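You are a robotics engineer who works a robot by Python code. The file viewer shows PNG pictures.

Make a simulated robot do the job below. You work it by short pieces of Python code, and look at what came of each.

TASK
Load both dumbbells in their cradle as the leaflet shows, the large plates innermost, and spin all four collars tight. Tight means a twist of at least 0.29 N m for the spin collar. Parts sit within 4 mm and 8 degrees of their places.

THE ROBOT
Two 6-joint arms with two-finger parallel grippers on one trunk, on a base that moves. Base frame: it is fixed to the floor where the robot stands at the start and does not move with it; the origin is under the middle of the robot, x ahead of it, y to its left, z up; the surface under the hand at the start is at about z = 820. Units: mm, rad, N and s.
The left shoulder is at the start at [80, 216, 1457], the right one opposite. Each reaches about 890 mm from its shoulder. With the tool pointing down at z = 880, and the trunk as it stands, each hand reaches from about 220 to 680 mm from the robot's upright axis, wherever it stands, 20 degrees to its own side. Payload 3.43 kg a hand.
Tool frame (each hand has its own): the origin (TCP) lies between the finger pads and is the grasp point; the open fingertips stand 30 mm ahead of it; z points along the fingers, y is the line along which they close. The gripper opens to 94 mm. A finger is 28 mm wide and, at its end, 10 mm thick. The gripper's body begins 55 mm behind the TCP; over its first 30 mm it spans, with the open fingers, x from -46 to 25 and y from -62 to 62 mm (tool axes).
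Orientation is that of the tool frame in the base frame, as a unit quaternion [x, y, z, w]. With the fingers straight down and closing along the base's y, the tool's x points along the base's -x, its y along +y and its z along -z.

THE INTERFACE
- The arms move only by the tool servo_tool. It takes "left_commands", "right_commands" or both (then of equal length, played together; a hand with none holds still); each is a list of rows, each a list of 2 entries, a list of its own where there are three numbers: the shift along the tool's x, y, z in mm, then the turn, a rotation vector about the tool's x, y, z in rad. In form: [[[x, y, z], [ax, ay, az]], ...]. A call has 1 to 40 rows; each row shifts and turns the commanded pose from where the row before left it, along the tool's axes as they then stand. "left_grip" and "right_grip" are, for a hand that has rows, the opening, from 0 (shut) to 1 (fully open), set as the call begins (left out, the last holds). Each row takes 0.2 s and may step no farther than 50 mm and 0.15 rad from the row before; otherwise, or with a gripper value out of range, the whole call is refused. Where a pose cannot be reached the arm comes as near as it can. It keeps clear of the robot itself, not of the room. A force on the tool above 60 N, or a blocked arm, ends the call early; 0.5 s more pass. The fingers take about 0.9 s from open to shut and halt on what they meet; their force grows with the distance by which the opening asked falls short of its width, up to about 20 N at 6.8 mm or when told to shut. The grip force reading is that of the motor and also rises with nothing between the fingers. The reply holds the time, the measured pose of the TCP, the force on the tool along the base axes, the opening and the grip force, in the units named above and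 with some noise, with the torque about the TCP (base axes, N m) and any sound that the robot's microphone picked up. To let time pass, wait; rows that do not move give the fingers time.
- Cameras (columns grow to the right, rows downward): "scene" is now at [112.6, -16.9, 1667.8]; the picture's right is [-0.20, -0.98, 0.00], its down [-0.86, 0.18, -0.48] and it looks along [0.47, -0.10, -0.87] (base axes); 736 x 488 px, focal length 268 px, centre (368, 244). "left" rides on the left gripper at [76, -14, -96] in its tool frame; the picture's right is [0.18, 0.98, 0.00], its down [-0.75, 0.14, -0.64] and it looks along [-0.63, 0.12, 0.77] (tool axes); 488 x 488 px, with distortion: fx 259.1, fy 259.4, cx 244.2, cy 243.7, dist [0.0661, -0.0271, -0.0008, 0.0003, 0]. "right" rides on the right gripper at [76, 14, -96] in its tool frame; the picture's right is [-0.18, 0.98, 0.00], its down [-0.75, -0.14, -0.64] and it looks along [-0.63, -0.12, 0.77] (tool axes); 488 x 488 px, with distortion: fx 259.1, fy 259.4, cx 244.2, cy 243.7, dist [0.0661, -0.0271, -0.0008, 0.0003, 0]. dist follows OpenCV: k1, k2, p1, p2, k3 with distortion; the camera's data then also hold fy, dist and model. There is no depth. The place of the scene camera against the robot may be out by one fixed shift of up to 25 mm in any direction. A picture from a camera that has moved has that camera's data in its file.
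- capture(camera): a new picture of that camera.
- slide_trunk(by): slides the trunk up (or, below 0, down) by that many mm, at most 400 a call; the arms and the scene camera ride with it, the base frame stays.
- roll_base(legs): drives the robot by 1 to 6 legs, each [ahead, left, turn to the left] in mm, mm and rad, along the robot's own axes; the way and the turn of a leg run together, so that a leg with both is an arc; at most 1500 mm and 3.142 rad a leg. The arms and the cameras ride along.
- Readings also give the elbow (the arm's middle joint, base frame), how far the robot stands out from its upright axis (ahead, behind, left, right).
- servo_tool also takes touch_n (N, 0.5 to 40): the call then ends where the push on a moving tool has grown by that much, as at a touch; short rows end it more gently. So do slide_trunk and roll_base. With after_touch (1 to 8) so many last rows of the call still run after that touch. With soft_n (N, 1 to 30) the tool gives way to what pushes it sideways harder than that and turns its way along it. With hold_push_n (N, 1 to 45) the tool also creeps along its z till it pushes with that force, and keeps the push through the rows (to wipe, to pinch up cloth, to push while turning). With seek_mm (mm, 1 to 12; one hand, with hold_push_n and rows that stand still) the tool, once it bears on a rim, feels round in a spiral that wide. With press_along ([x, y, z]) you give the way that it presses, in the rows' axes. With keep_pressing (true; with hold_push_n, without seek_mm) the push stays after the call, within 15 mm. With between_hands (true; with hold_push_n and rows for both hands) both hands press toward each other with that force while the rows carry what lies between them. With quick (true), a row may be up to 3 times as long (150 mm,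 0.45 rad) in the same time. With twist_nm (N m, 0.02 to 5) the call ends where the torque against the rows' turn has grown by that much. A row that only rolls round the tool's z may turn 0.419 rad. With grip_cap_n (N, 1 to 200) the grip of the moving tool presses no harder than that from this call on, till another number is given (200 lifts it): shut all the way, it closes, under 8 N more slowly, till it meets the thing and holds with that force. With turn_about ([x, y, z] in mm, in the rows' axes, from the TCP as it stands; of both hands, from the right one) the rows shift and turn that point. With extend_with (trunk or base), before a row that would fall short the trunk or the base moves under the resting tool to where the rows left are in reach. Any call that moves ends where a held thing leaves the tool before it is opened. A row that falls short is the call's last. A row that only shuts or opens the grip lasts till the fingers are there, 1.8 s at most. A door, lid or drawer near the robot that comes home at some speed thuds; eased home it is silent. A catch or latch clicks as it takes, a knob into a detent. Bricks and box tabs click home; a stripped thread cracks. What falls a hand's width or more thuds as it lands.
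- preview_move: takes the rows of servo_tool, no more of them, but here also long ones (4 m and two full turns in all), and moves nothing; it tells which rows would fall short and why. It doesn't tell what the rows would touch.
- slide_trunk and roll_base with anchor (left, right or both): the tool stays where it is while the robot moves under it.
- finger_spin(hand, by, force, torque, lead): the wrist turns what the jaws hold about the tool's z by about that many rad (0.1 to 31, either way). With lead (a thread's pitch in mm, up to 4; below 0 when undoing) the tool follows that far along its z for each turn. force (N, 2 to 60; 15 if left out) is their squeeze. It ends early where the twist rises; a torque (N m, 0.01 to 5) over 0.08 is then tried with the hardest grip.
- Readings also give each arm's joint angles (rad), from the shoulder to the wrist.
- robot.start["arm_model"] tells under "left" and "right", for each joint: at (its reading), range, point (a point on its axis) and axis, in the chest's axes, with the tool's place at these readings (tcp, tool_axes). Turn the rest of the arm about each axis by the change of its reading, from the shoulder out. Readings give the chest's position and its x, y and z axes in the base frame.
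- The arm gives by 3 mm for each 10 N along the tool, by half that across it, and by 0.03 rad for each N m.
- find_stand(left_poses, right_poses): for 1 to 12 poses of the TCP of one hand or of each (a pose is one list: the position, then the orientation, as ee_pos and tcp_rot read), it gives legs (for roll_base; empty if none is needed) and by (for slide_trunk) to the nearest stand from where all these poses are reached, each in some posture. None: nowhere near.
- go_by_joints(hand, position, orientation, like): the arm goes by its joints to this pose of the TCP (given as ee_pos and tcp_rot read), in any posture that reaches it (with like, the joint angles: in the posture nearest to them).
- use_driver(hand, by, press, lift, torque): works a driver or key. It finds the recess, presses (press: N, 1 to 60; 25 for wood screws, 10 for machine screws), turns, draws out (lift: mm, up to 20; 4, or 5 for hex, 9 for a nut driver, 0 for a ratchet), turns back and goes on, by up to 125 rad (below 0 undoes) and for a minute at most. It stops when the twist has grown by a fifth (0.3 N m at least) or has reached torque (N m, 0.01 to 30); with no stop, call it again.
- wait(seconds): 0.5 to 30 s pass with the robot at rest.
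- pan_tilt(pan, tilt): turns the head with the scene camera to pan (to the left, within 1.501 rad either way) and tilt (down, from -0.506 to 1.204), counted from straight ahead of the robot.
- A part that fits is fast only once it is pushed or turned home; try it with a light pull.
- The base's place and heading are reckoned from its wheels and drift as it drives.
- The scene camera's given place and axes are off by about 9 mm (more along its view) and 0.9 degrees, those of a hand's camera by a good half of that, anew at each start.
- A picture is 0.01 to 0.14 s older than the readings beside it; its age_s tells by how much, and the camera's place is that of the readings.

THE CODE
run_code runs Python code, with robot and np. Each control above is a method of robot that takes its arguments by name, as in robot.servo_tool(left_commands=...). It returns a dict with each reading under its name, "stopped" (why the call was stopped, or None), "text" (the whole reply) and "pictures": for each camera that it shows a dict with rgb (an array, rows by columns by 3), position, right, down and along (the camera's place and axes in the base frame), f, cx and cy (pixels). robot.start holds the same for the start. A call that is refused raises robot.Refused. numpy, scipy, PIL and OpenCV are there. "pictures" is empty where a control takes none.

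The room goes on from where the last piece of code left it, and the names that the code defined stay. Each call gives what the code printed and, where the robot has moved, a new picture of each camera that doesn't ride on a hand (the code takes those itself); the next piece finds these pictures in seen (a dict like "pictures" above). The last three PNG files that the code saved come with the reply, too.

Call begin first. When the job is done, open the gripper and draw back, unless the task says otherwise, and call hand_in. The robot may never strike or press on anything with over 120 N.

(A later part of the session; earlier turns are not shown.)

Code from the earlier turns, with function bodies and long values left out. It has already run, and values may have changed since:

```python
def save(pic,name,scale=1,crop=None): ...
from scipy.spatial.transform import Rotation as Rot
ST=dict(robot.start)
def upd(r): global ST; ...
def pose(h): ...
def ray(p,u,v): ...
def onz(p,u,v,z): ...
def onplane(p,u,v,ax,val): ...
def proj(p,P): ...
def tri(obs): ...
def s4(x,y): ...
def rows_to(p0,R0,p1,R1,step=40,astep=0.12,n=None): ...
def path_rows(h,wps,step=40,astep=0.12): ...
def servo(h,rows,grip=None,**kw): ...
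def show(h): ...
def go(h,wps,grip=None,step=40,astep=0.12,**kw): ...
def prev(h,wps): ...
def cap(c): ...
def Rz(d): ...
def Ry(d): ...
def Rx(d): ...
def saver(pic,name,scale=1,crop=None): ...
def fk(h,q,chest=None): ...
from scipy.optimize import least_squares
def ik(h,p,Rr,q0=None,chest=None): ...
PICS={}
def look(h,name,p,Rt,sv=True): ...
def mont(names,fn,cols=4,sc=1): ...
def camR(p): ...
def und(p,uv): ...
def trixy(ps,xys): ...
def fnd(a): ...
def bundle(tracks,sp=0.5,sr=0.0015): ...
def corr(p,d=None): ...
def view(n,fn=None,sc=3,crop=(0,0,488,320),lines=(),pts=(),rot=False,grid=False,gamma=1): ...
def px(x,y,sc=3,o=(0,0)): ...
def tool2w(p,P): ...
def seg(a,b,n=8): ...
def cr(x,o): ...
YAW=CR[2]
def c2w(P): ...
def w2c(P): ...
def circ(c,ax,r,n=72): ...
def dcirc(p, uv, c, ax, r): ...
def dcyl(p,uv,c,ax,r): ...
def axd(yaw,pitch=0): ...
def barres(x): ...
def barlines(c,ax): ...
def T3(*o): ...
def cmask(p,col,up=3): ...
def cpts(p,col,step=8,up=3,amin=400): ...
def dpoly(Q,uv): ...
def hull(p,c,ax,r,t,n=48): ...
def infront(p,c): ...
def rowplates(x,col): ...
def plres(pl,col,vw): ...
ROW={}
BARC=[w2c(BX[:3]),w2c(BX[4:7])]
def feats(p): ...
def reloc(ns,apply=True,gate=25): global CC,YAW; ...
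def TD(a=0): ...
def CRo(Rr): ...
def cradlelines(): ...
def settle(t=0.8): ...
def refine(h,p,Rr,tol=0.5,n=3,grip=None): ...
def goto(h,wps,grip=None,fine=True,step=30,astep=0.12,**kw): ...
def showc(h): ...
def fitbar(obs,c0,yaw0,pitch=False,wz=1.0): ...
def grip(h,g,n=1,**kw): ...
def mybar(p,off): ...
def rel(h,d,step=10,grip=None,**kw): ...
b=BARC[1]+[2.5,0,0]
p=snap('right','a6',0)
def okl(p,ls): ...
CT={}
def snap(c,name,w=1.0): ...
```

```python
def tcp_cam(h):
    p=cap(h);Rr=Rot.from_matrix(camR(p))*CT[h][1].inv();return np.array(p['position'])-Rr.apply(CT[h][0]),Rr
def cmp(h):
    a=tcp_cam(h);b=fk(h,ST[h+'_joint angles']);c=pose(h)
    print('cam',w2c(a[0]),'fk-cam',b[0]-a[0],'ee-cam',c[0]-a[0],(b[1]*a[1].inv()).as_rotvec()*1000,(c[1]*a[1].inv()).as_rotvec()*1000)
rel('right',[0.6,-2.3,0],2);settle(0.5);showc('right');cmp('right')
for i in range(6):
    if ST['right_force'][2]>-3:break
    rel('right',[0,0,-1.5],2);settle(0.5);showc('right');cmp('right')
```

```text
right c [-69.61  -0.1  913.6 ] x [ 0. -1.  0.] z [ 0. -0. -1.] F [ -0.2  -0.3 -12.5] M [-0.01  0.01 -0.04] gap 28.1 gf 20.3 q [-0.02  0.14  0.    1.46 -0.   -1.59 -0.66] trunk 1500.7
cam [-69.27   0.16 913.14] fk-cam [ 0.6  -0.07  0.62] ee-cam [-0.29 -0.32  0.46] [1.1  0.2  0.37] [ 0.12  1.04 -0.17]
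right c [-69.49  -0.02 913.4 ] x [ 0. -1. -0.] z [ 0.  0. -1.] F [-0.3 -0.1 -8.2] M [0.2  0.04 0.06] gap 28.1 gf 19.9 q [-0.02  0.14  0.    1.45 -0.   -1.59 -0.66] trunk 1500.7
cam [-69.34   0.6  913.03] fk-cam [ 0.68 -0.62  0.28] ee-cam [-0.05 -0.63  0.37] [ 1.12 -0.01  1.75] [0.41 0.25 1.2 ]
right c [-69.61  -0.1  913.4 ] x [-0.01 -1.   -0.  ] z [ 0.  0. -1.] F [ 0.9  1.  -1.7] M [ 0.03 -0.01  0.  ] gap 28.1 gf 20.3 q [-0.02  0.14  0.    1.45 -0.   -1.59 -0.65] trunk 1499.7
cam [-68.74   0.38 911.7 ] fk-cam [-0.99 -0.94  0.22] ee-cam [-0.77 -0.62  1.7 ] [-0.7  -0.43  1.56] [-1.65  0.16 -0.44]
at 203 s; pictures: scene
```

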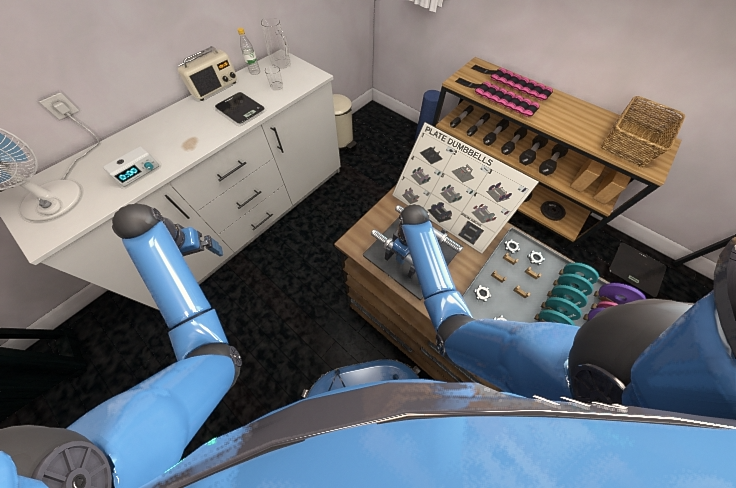

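```python
grip('right',50/94);settle(0.5);showc('right')
CH=[]
def est(h,camera=True):
    c=np.array(ST['chest position'],float)
    if CH and np.linalg.norm(np.mean(CH,0)-c)>3.0: CH.clear()
    if not CH or np.linalg.norm(CH[-1]-c)>0.25: CH.append(c)
    del CH[:-12]
    L=[pose(h),fk(h,ST[h+'_joint angles'],np.mean(CH,0))[:2]]
    if camera:L.append(tcp_cam(h))
    return np.mean([l[0] for l in L],0),Rot.concatenate([l[1] for l in L]).mean()
def refine(h,p,Rr,tol=0.7,n=3,grip=None):
    for i in range(n+1):
        settle()
        p0,R0=est(h);e=np.linalg.norm(p0-p);ea=(R0.inv()*Rr).magnitude()
        if (e<tol and ea<0.004) or i==n:return
        assert e<15,('far off',p0,p)
        servo(h,rows_to(p0,R0,p,Rr),grip)
def snap(c,name,w=1.0):
    if w: upd(robot.wait(seconds=w))
    p=cap(c);p['cam']=c
    if c!='scene':
        Rr=Rot.from_matrix(camR(p))*CT[c][1].inv();t=np.array(p['position'])-Rr.apply(CT[c][0])
        t2,R2=est(c,False);t=(t+2*t2)/3;Rr=Rot.concatenate([Rr,R2,R2]).mean()
        p['position']=t+Rr.apply(CT[c][0]);p['right'],p['down'],p['along']=(Rr*CT[c][1]).as_matrix().T;p['tcp']=(t,Rr)
    PICS[name]=corr(p);return p
goto('right',[(c2w([-70,0,990]),TD(90))],fine=False,step=20)
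goto('right',[(c2w([-70,-150,990]),TD(0)),(c2w([-69.5,-150,957]),TD(0))]);snap('right','e0',0);showc('right')
goto('right',[(c2w([-69.5,-150,990]),TD(0)),(c2w([69.5,-150,990]),TD(0)),(c2w([69.5,-150,957]),TD(0))]);snap('right','e1',0);showc('right')
bl=barlines(c2w([69.5,0,903]),axd(YAW+90))+barlines(c2w([-69.5,0,903]),axd(YAW+90))
for n in('e0','e1'):view(n,n+'.png',lines=okl(PICS[n],bl+cradlelines()))
```

```text
right c [-68.63  -0.88 911.9 ] x [-0. -1.  0.] z [ 0. -0. -1.] F [-0.4 -0.6 -0.3] M [ 0.03 -0.01  0.  ] gap 50.0 gf 0.1 q [-0.02  0.14  0.    1.45 -0.   -1.59 -0.65] trunk 1501.1
right c [ -69.55 -150.41  956.1 ] x [-1.    0.01  0.  ] z [-0.  0. -1.] F [-0.4  0.4  0.2] M [ 0.01 -0.02  0.02] gap 50.0 gf 0.1 q [ 0.29 -0.14  0.    1.91  0.   -1.76  0.61] trunk 1501.1
right c [  68.95 -149.43  958.  ] x [-1. -0.  0.] z [-0. -0. -1.] F [-0.1  0.5 -0.5] M [-0.01 -0.03  0.01] gap 50.0 gf 0.1 q [ 0.47  0.19  0.    1.52 -0.01 -1.72  0.42] trunk 1501.1
at 222 s; pictures: scene, e0.png, e1.png
```

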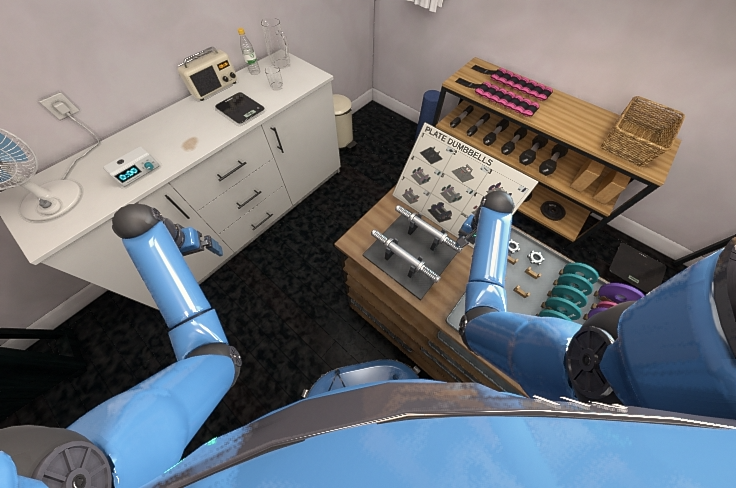

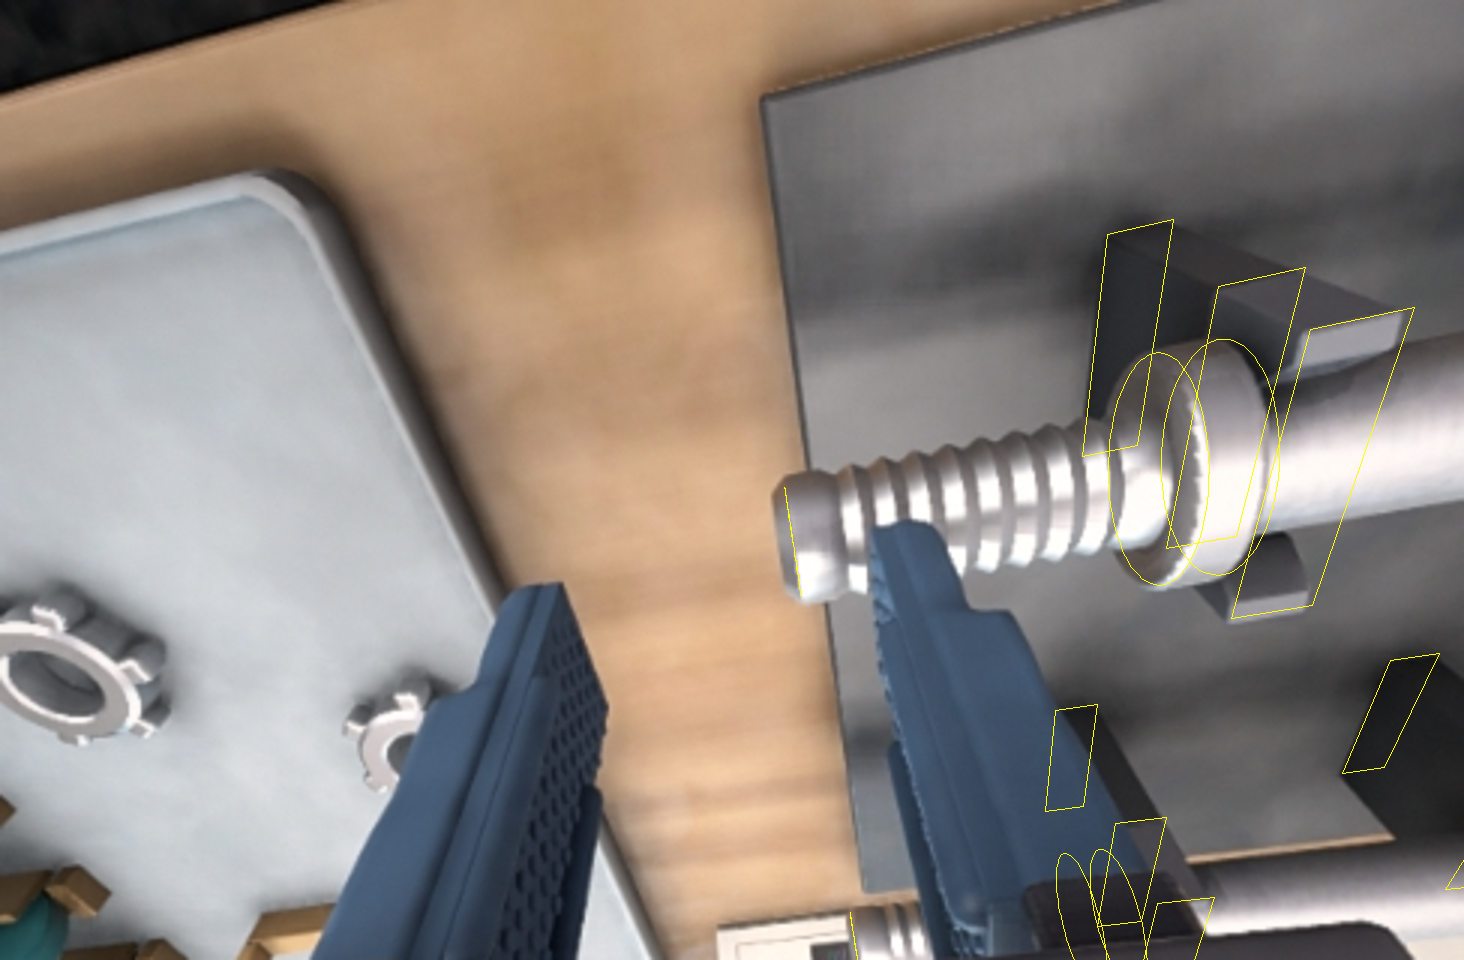

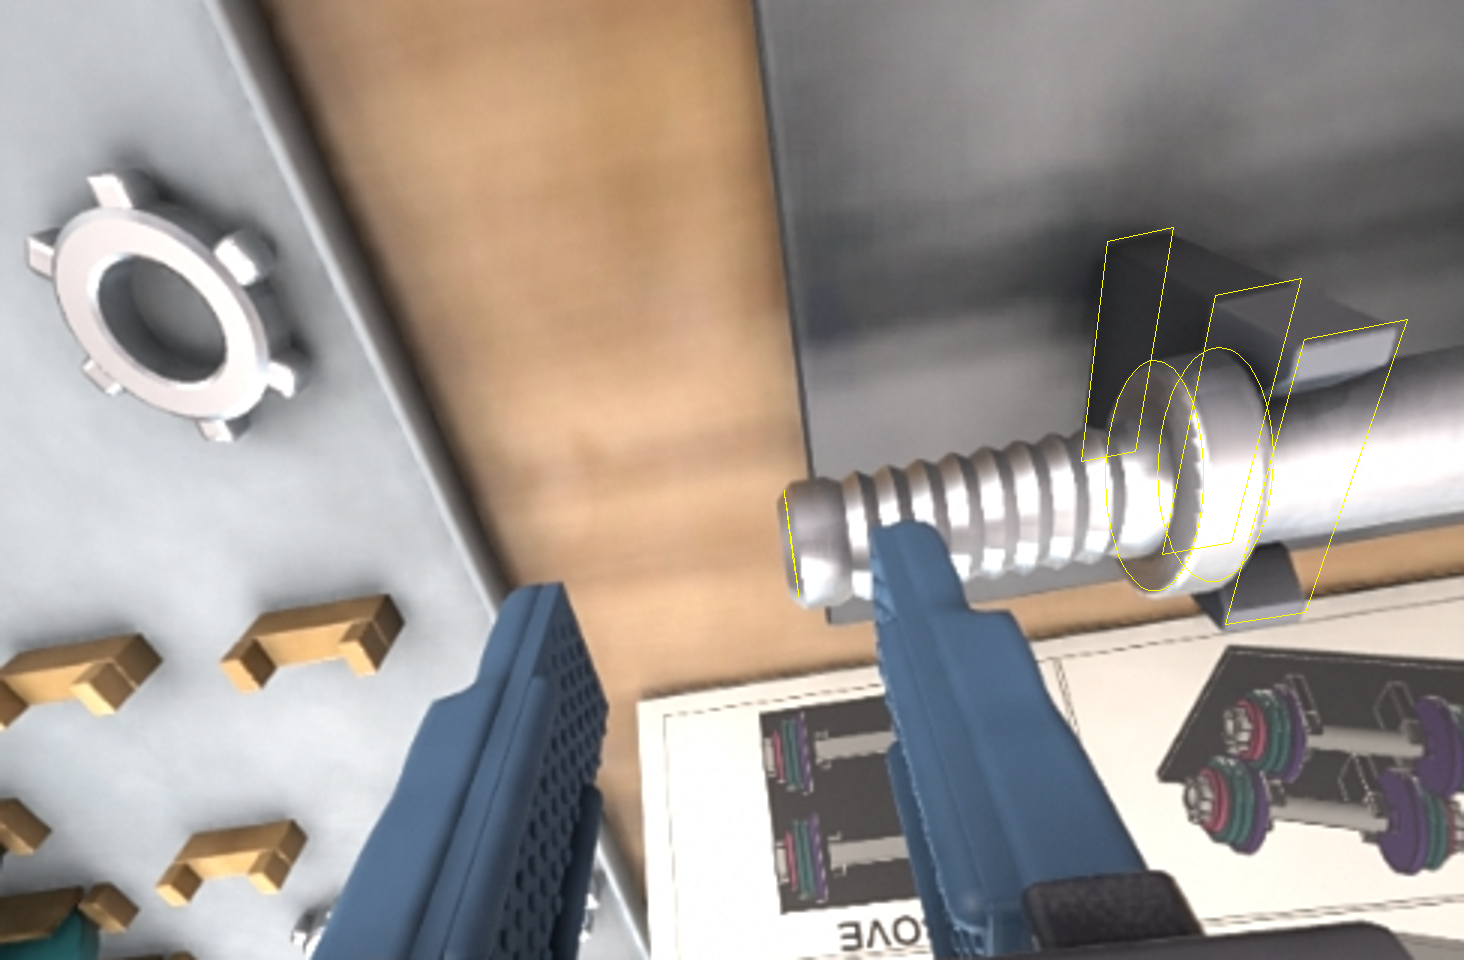

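```python
PL={}
for i in range(8):
    x=ROW['teal'];PL['t%d'%i]=dict(col='teal',c=np.array([x[0]+x[1]*i+3.5,x[2],x[3]]),r=x[4],t=x[5])
for i in range(4):
    for k,col in(('u','purple'),('p','pink')):
        x=ROW[col];PL[k+str(i)]=dict(col=col,c=np.array([x[0]+x[1]*i+4,x[2],x[3]]),r=x[4],t=x[5])
def fitplate(ns,col,c0,ax0,r,t,sig=(5,5,1),asig=1.5,gate=12,free_r=False):
    # c0 in cradle frame, ax0 yaw in cradle frame
    obs=[]
    for n in ns:
        p=PICS[n];uv=cpts(p,col,5);d=dpoly(hull(p,c2w(c0),axd(YAW+ax0),r,t),uv);obs.append((p,uv[np.abs(d)<gate]))
    def f(x):
        return np.concatenate([dpoly(hull(p,c2w(x[:3]),axd(YAW+x[3],x[4]),x[5],x[6],72),uv) for p,uv in obs]+[(x[:3]-c0)/np.array(sig)*1.0,[(x[3]-ax0)/asig,x[4]/asig,(x[5]-r)*(0.3 if free_r else 50),(x[6]-t)*2]])
    x=np.r_[c0,ax0,0,r,t]
    N=sum(len(o[1]) for o in obs)
    for fs in(4,1.5,0.6):
        def g(x):
            v=f(x);e=v[:N];v[:N]=np.sign(e)*fs*np.sqrt(np.log1p((e/fs)**2))*0.5;return v
        s=least_squares(g,x,x_scale=1.0,diff_step=None,max_nfev=25);x=s.x
    e=f(x)[:N];print('plate fit',x,'n',N,'inl',(np.abs(e)<1).mean().round(2))
    return x
def platelines(x): 
    ax=axd(YAW+x[3],x[4]);return [circ(c2w(x[:3])+s*ax*x[6]/2,ax,x[5]) for s in(1,-1)]
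P=PL['u0'];c=P['c']
goto('right',[(c2w([69.5,-160,1010]),TD(0)),(c2w([20,-400,1020]),TD(-60)),(c2w([c[0],c[1],1020]),TD(-90))],grip=32/94);snap('right','g0',0)
goto('right',[(c2w([c[0],c[1],980]),TD(-90))]);snap('right','g1',0);showc('right')
x=fitplate(['g0','g1'],'purple',c,0,P['r'],P['t'])
for n in('g0','g1'):view(n,n+'.png',lines=platelines(x))
```

```text
right c [ -33.46 -612.45  979.5 ] x [0. 1. 0.] z [ 0.  0. -1.] F [0.3 0.8 0.1] M [-0.04  0.02 -0.02] gap 32.3 gf 0.0 q [ 1.69  0.14  0.    1.66  0.   -1.8   0.78] trunk 1501.1
plate fit [ -35.58 -613.17  883.59    0.51    0.39   55.05   10.29] n 414 inl 0.96
at 234 s; pictures: scene, g0.png, g1.png
```

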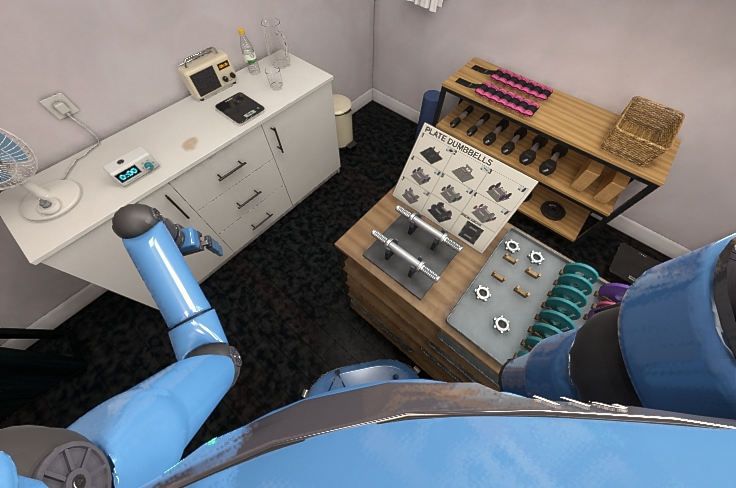

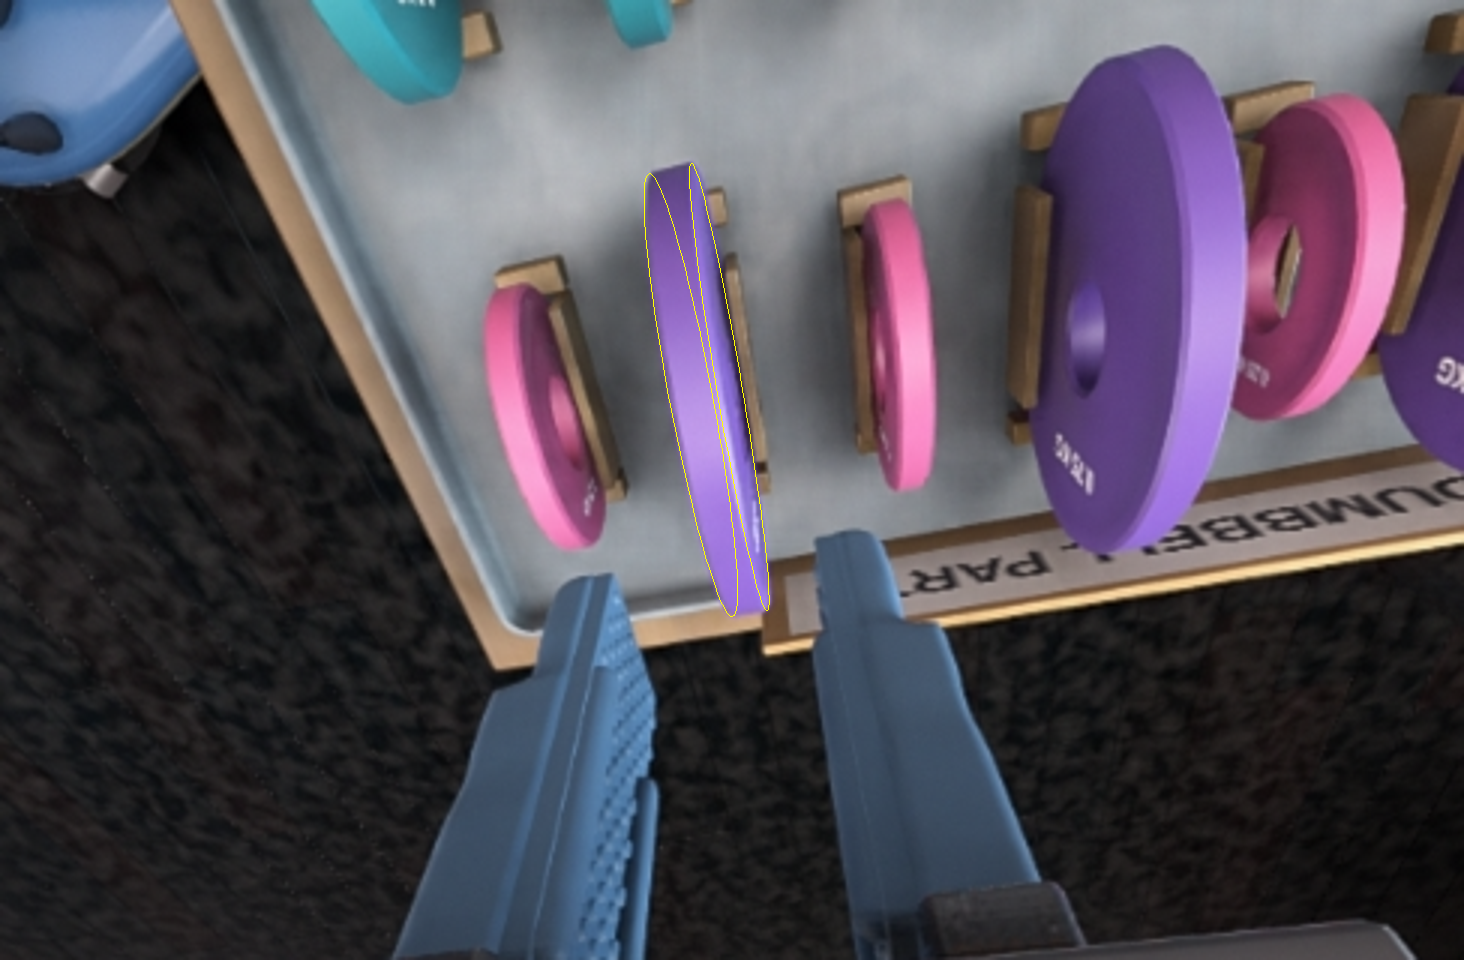

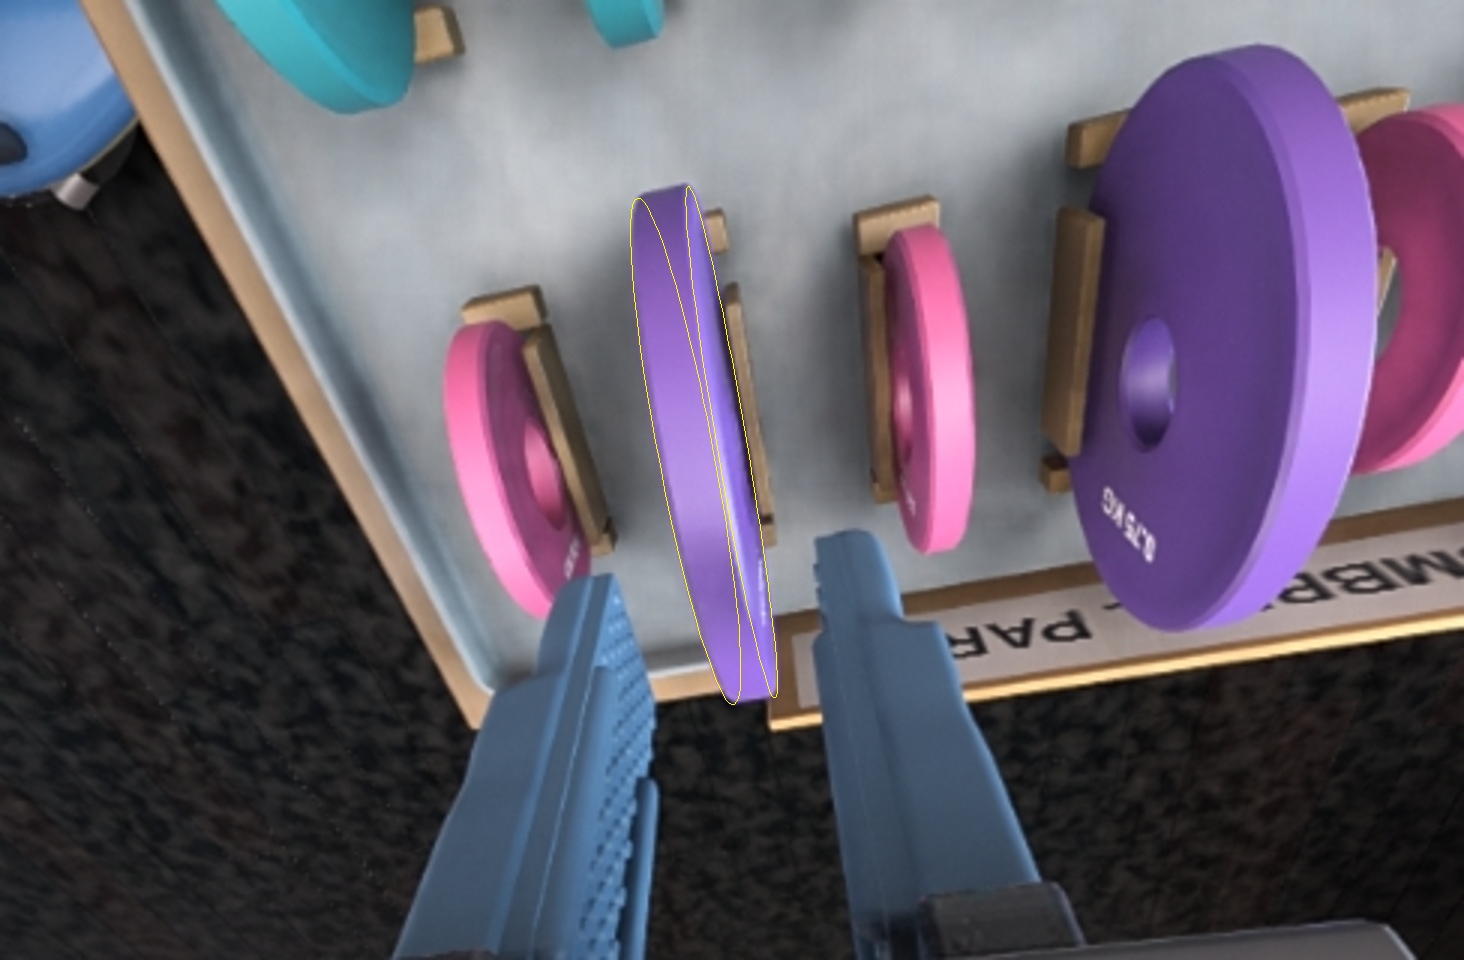

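```python
def w2tool(p,P): return p['tcp'][1].inv().apply(np.array(P)-p['tcp'][0])
def inhand(n,P,off0):
    p=PICS[n];Rr=p['tcp'][1];ax=Rr.apply([0,1,0]);yaw=np.degrees(np.arctan2(ax[1],ax[0]))-YAW
    x=fitplate([n],P['col'],w2c(tool2w(p,off0)),yaw,P['r'],P['t'],sig=(3,3,3),gate=15)
    o=w2tool(p,c2w(x[:3]));print('in hand',o);return o,x
P['c']=x[:3].copy();c=P['c']
goto('right',[(c2w(c+[0,0,55]),TD(-90))],step=12,touch_n=6);snap('right','g2',0);showc('right')
o,x=inhand('g2',P,[0,0,55]);view('g2','g2.png',lines=platelines(x))
grip('right',0);settle(0.5);showc('right')
rel('right',[0,0,40],8);settle(0.5);showc('right')
rel('right',[0,0,55],20);snap('right','g3');showc('right')
o,x=inhand('g3',P,[0,0,55]);view('g3','g3.png',lines=platelines(x))
```

```text
right c [ -35.38 -612.42  939.  ] x [0.   1.   0.01] z [-0.    0.01 -1.  ] F [-0.6 -1.  -0.1] M [-0.01  0.01 -0.02] gap 32.3 gf 0.0 q [ 1.69  0.14  0.    1.54  0.01 -1.68  0.78] trunk 1501.1
plate fit [ -36.   -612.95  884.1     0.54    0.21   55.05   10.26] n 263 inl 0.93
in hand [-1.    0.12 54.77]
right c [ -35.43 -612.1   938.8 ] x [0. 1. 0.] z [-0.01  0.   -1.  ] F [-0.7 -0.3  0.5] M [-0.02  0.02 -0.01] gap 14.8 gf 20.5 q [ 1.69  0.14  0.    1.54 -0.   -1.68  0.78] trunk 1501.1
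right c [ -35.82 -611.43  978.8 ] x [0. 1. 0.] z [-0.01  0.   -1.  ] F [-0.3 -0.6 -6.2] M [ 0.   -0.03  0.03] gap 11.4 gf 20.2 q [ 1.69  0.14  0.    1.67 -0.   -1.81  0.78] trunk 1500.4
right c [ -37.08 -612.83 1033.9 ] x [0. 1. 0.] z [-0.01  0.   -1.  ] F [ 0.8  0.6 -7.6] M [-0.03 -0.01  0.01] gap 11.4 gf 19.9 q [ 1.69  0.17  0.    1.8  -0.   -1.98  0.77] trunk 1500.4
plate fit [ -37.16 -613.06  978.86    0.04    0.58   55.05   10.13] n 188 inl 0.72
in hand [-0.84  0.64 55.33]
at 247 s; pictures: scene, g2.png, g3.png
```

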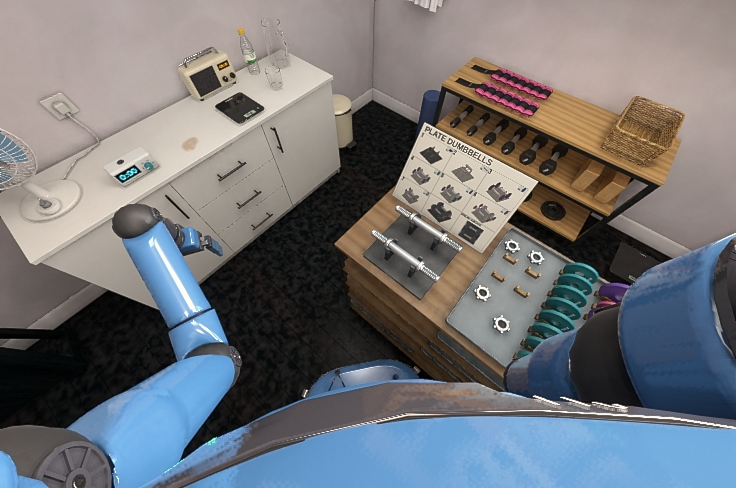

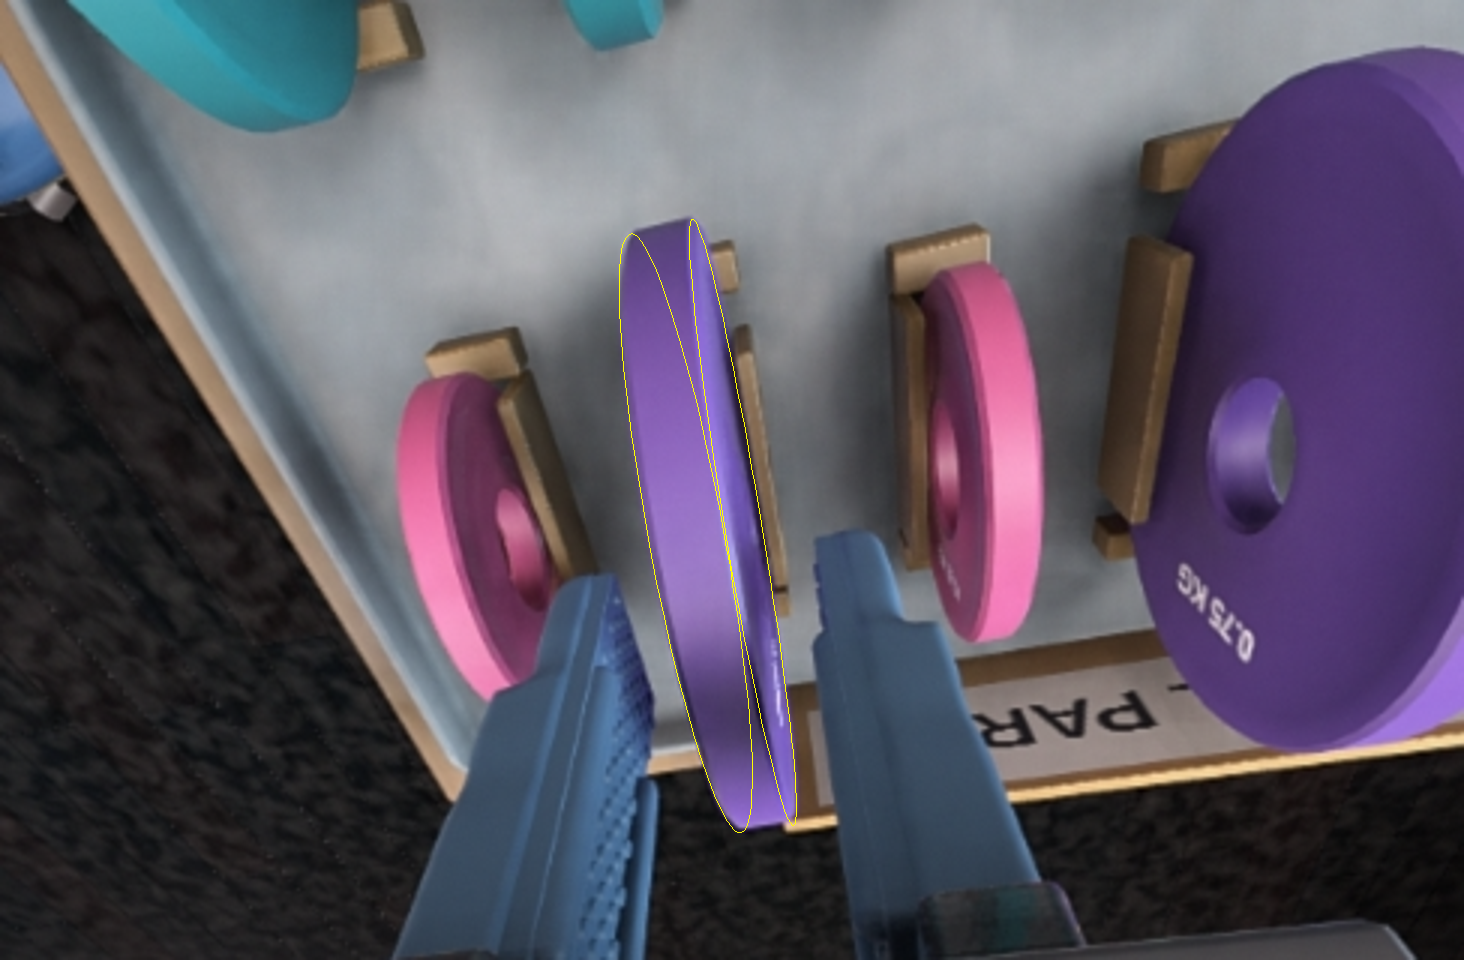

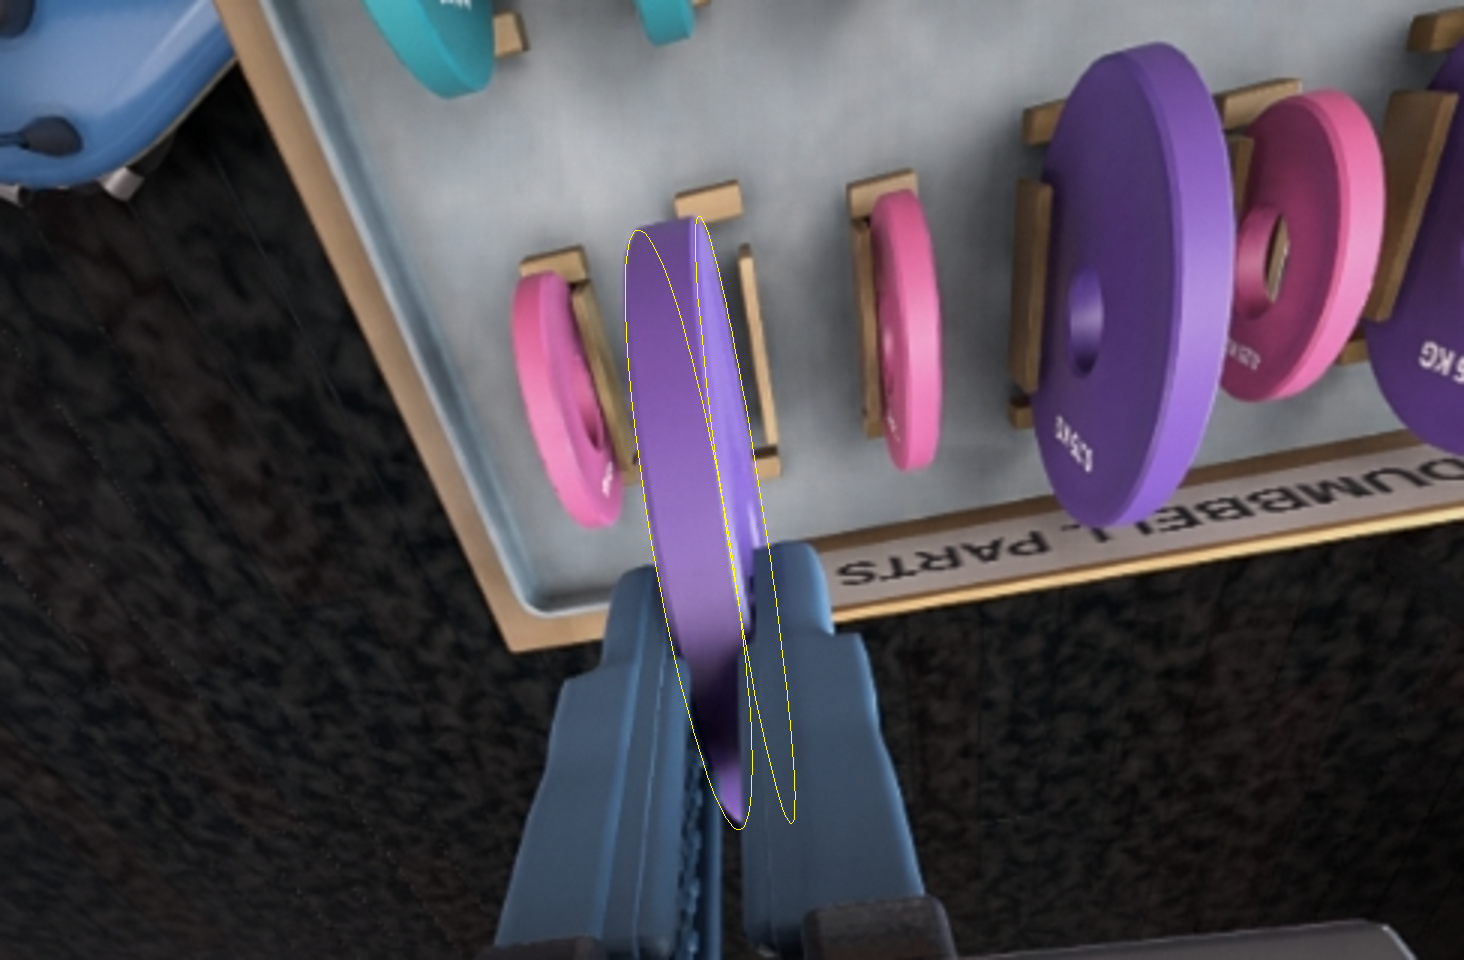

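```python
def shoulder(h='right'): return fk(h,ST[h+'_joint angles'])[2][1]
def tilted(pc,a,t=10,h='right'):
    d=c2w(pc)-shoulder(h);d[2]=0;d/=np.linalg.norm(d)
    return (c2w(pc),Rot.from_rotvec(np.cross(d,[0,0,1])*np.radians(t))*TD(a))
print(tilted([0,-500,1050],-90)[1].apply([0,0,1]),w2c(shoulder()))
BU={'N':-69.3,'F':70.0};BZ=903.0
def tcp_for(center_c,Rr,o): return c2w(center_c)-Rr.apply(o)
o=np.array([-0.84,0,55.3])
goto('right',[tilted([-36,-600,1055],-90,8),tilted([-50,-400,1055],-70,8),tilted([-69,-240,1030],0,3),(c2w([-69.3,-200,960]),TD(0)),(tcp_for([BU['N'],-154,BZ],TD(0),o),TD(0))],step=25,astep=0.1)
snap('right','g4',0);showc('right')
o,x=inhand('g4',P,o)
def endlines(u,z=None):
    z=BZ if z is None else z
    return [circ(c2w([u,s*d,z]),axd(YAW+90),r) for s in(1,-1) for d,r in((70,20),(136.5,12.4),(138.5,10.4))]
view('g4','g4.png',lines=platelines(x)+okl(PICS['g4'],endlines(BU['N'])+[circ(c2w(x[:3])+s*axd(YAW+90)*5.5,axd(YAW+90),13.3) for s in(1,)]))
```

```text
[ 0.16 -0.06 -0.98] [-318.19 -324.57 1500.39]
Traceback (most recent call last):
  File "code36", line 10, in <module>
    goto('right',[tilted([-36,-600,1055],-90,8),tilted([-50,-400,1055],-70,8),tilted([-69,-240,1030],0,3),(c2w([-69.3,-200,960]),TD(0)),(tcp_for([BU['N'],-154,BZ],TD(0),o),TD(0))],step=25,astep=0.1)
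    ~~~~^^^^^^^^^^^^^^^^^^^^^^^^^^^^^^^^^^^^^^^^^^^^^^^^^^^^^^^^^^^^^^^^^^^^^^^^^^^^^^^^^^^^^^^^^^^^^^^^^^^^^^^^^^^^^^^^^^^^^^^^^^^^^^^^^^^^^^^^^^^^^^^^^^^^^^^^^^^^^^^^^^^^^^^^^^^^^^^^^^^^^^^^^^^^^^
  File "code23", line 13, in goto
    assert 'every row' in t,t
           ^^^^^^^^^^^^^^^^
AssertionError: right hand would fall short: row 4, 5, 6, 7, 8, 9, 10, 11 (row 4: the arm would meet the robot's body; short by 9.0 mm and 0.017 rad; another posture of the arm reaches the last pose; with extend_with the robot looks for a place from which the rows are in reach)
at 247 s; pictures: scene
```

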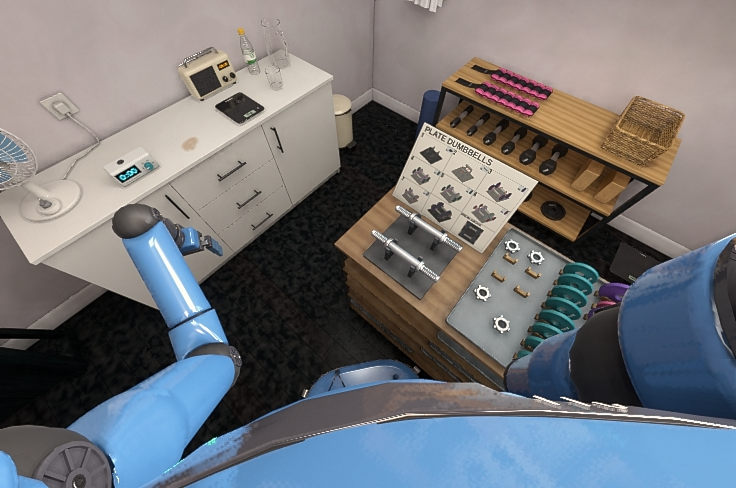

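```python
def endlines(u,z=None):
    z=BZ if z is None else z
    return [circ(c2w([u,s*d,z]),axd(YAW+90),r) for s in(1,-1) for d,r in((70,20),(136.5,12.4),(138.5,10.4))]
goto('right',[tilted([-33,-610,1056],-90,8),tilted([60,-450,1056],-75,8),tilted([50,-280,1040],-20,4),(c2w([-40,-200,985]),TD(0)),(c2w([-69.3,-175,960]),TD(0)),(tcp_for([BU['N'],-154,BZ],TD(0),o),TD(0))],step=25,astep=0.1)
snap('right','g4',0);showc('right')
o,x=inhand('g4',P,o)
view('g4','g4.png',lines=platelines(x)+okl(PICS['g4'],endlines(BU['N'])+[circ(c2w(x[:3])+s*axd(YAW+90)*5.5,axd(YAW+90),13.3) for s in(1,)]))
```

```text
right c [ -68.39 -154.27  958.6 ] x [-1.  0. -0.] z [ 0. -0. -1.] F [ 0.6 -0.  -7.2] M [-0.05  0.02  0.03] gap 11.4 gf 20.3 q [ 0.29 -0.15  0.    1.92 -0.01 -1.77  0.6 ] trunk 1500.1
plate fit [ -68.7  -155.01  903.63   89.54   -0.16   55.05    9.81] n 163 inl 0.87
in hand [-0.98 -0.18 55.73]
at 258 s; pictures: scene, g4.png
```

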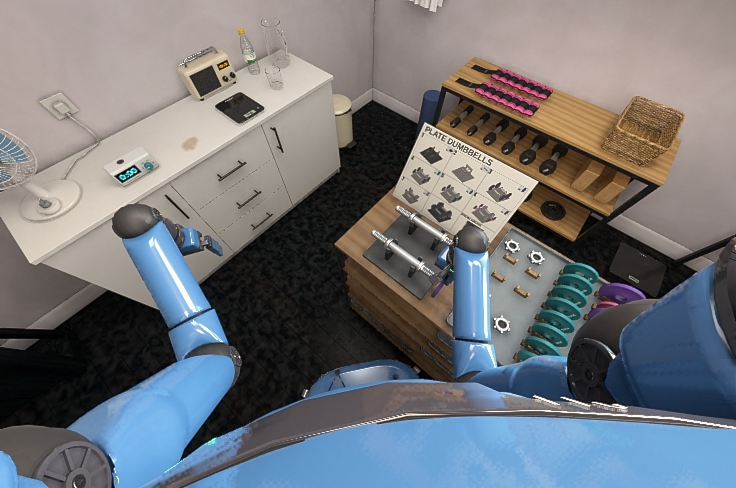

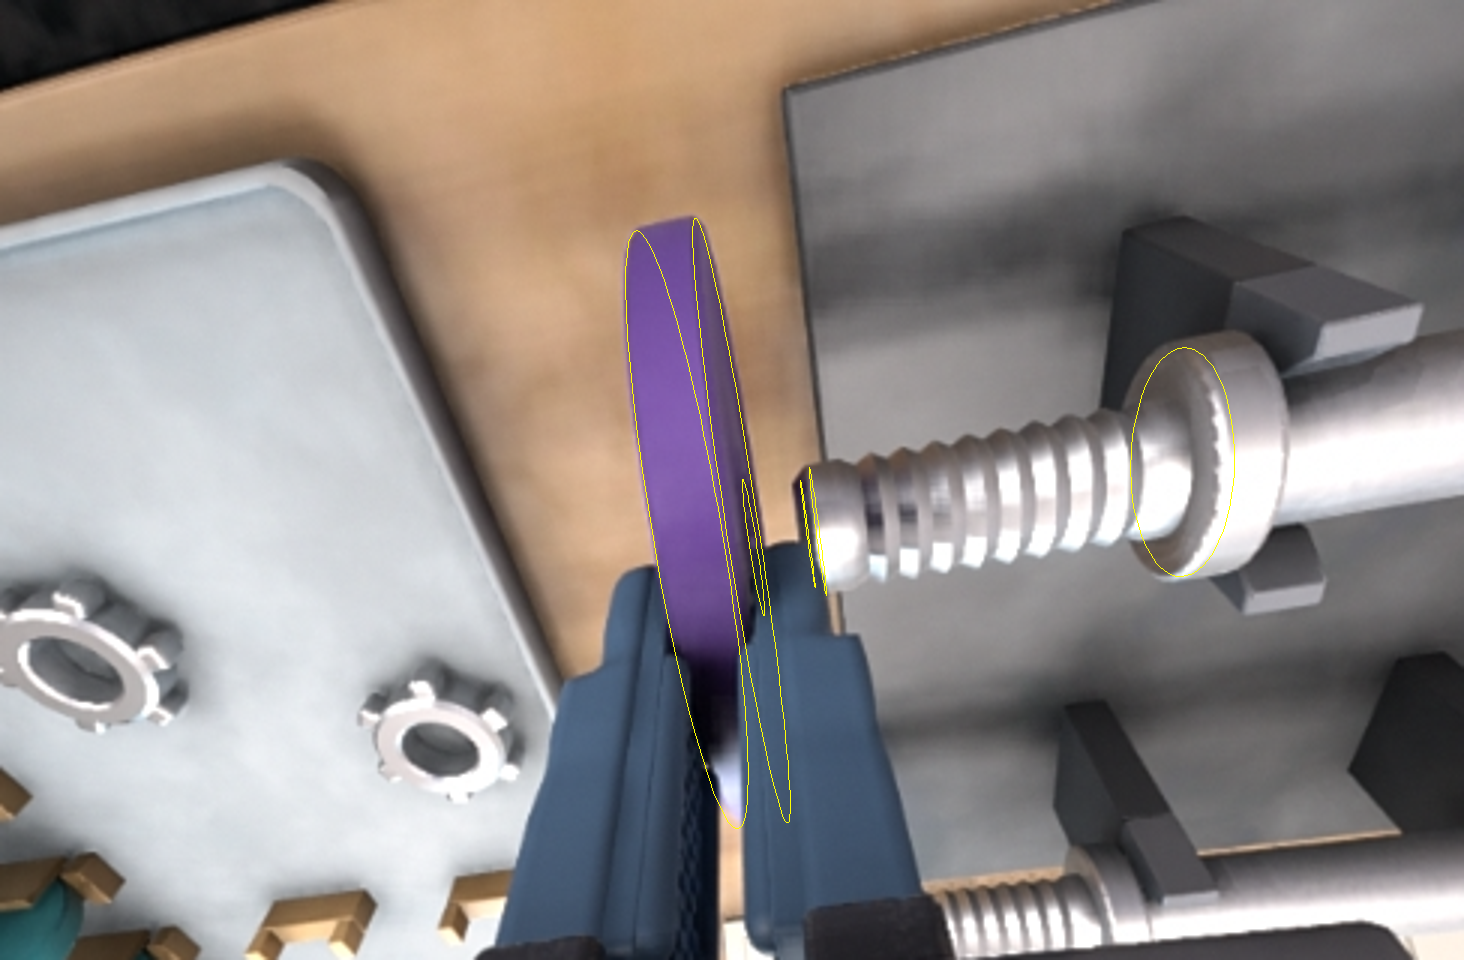

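```python
rel('right',[-1.2,0,-0.5]);settle(0.5);showc('right')
r=rel('right',[0,26,0],2,touch_n=4);settle(0.5);showc('right')
snap('right','g5',0);o2,x=inhand('g5',P,o)
view('g5','g5.png',lines=platelines(x)+okl(PICS['g5'],endlines(BU['N'])))
```

```text
right c [ -69.08 -153.54  958.8 ] x [-1.  0. -0.] z [ 0. -0. -1.] F [ 0.5 -0.3 -7.7] M [-0.01  0.02 -0.01] gap 11.4 gf 19.8 q [ 0.29 -0.15  0.    1.92 -0.01 -1.77  0.6 ] trunk 1500.1
STOPPED stopped in row 8 (right hand): the force on the tool changed by as much as was asked; the commanded pose now lies on the row's line, as far along as the tool got
right c [ -71.14 -143.74  958.3 ] x [-1.  0. -0.] z [ 0. -0. -1.] F [-1.2 -0.8 -7. ] M [-0.02  0.02  0.02] gap 11.4 gf 20.2 q [ 0.26 -0.14  0.    1.91 -0.01 -1.77  0.63] trunk 1500.1
plate fit [ -70.36 -144.3   902.39   89.5    -0.07   55.05    9.83] n 158 inl 0.87
in hand [-1.02 -0.18 56.17]
at 262 s; pictures: scene, g5.png
```

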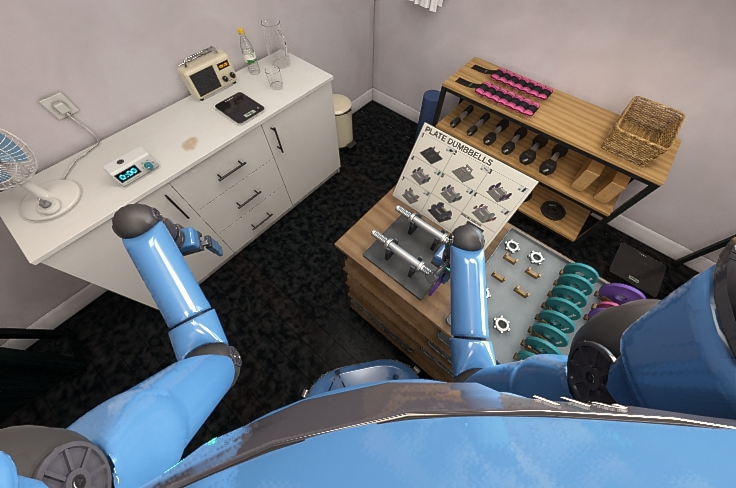

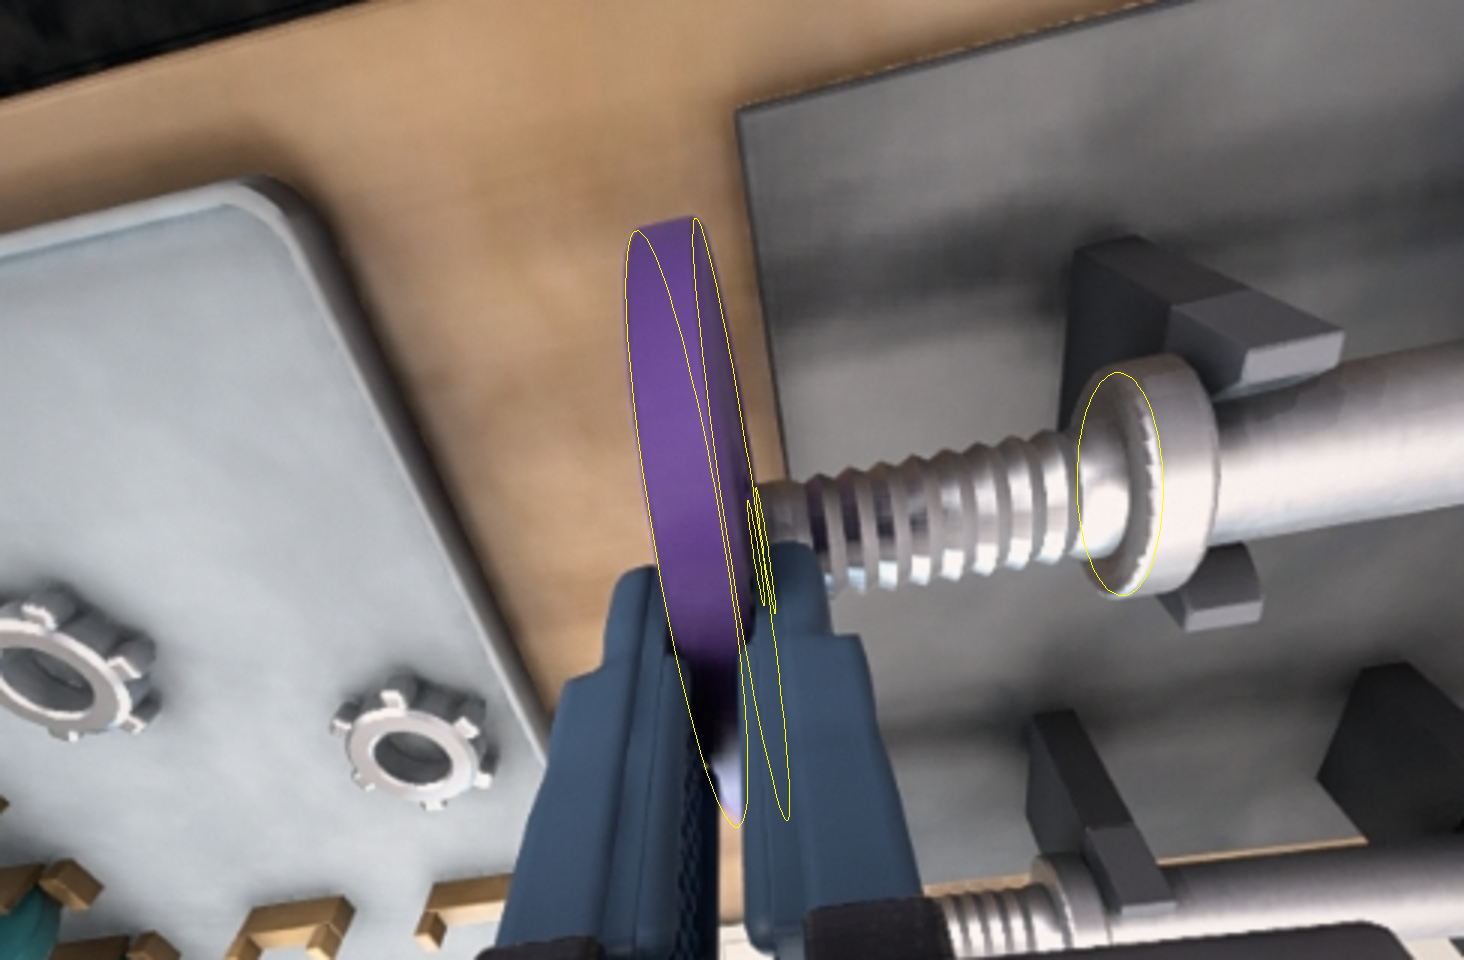

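```python
def FM(h,t=0.8):
    settle(t);return Rz(-YAW).apply(ST[h+'_force']),Rz(-YAW).apply(ST[h+'_moment'])
for i in range(3):
    rel('right',[0,0.7,0]);F,M=FM('right',1.0);print(F,M,w2c(est('right')[0]),ST['right_finger_gap'])
```

```text
[-0.05 -2.63 -5.1 ] [-0.12 -0.01 -0.02] [ -71.47 -143.59  958.77] 11.4
[-0.64 -5.47 -1.5 ] [-0.15  0.1   0.01] [ -71.21 -143.35  958.73] 11.4
[-0.06 -5.06 -2.9 ] [-0.24  0.02 -0.01] [ -71.18 -142.79  958.65] 11.4
at 266 s; pictures: scene
```

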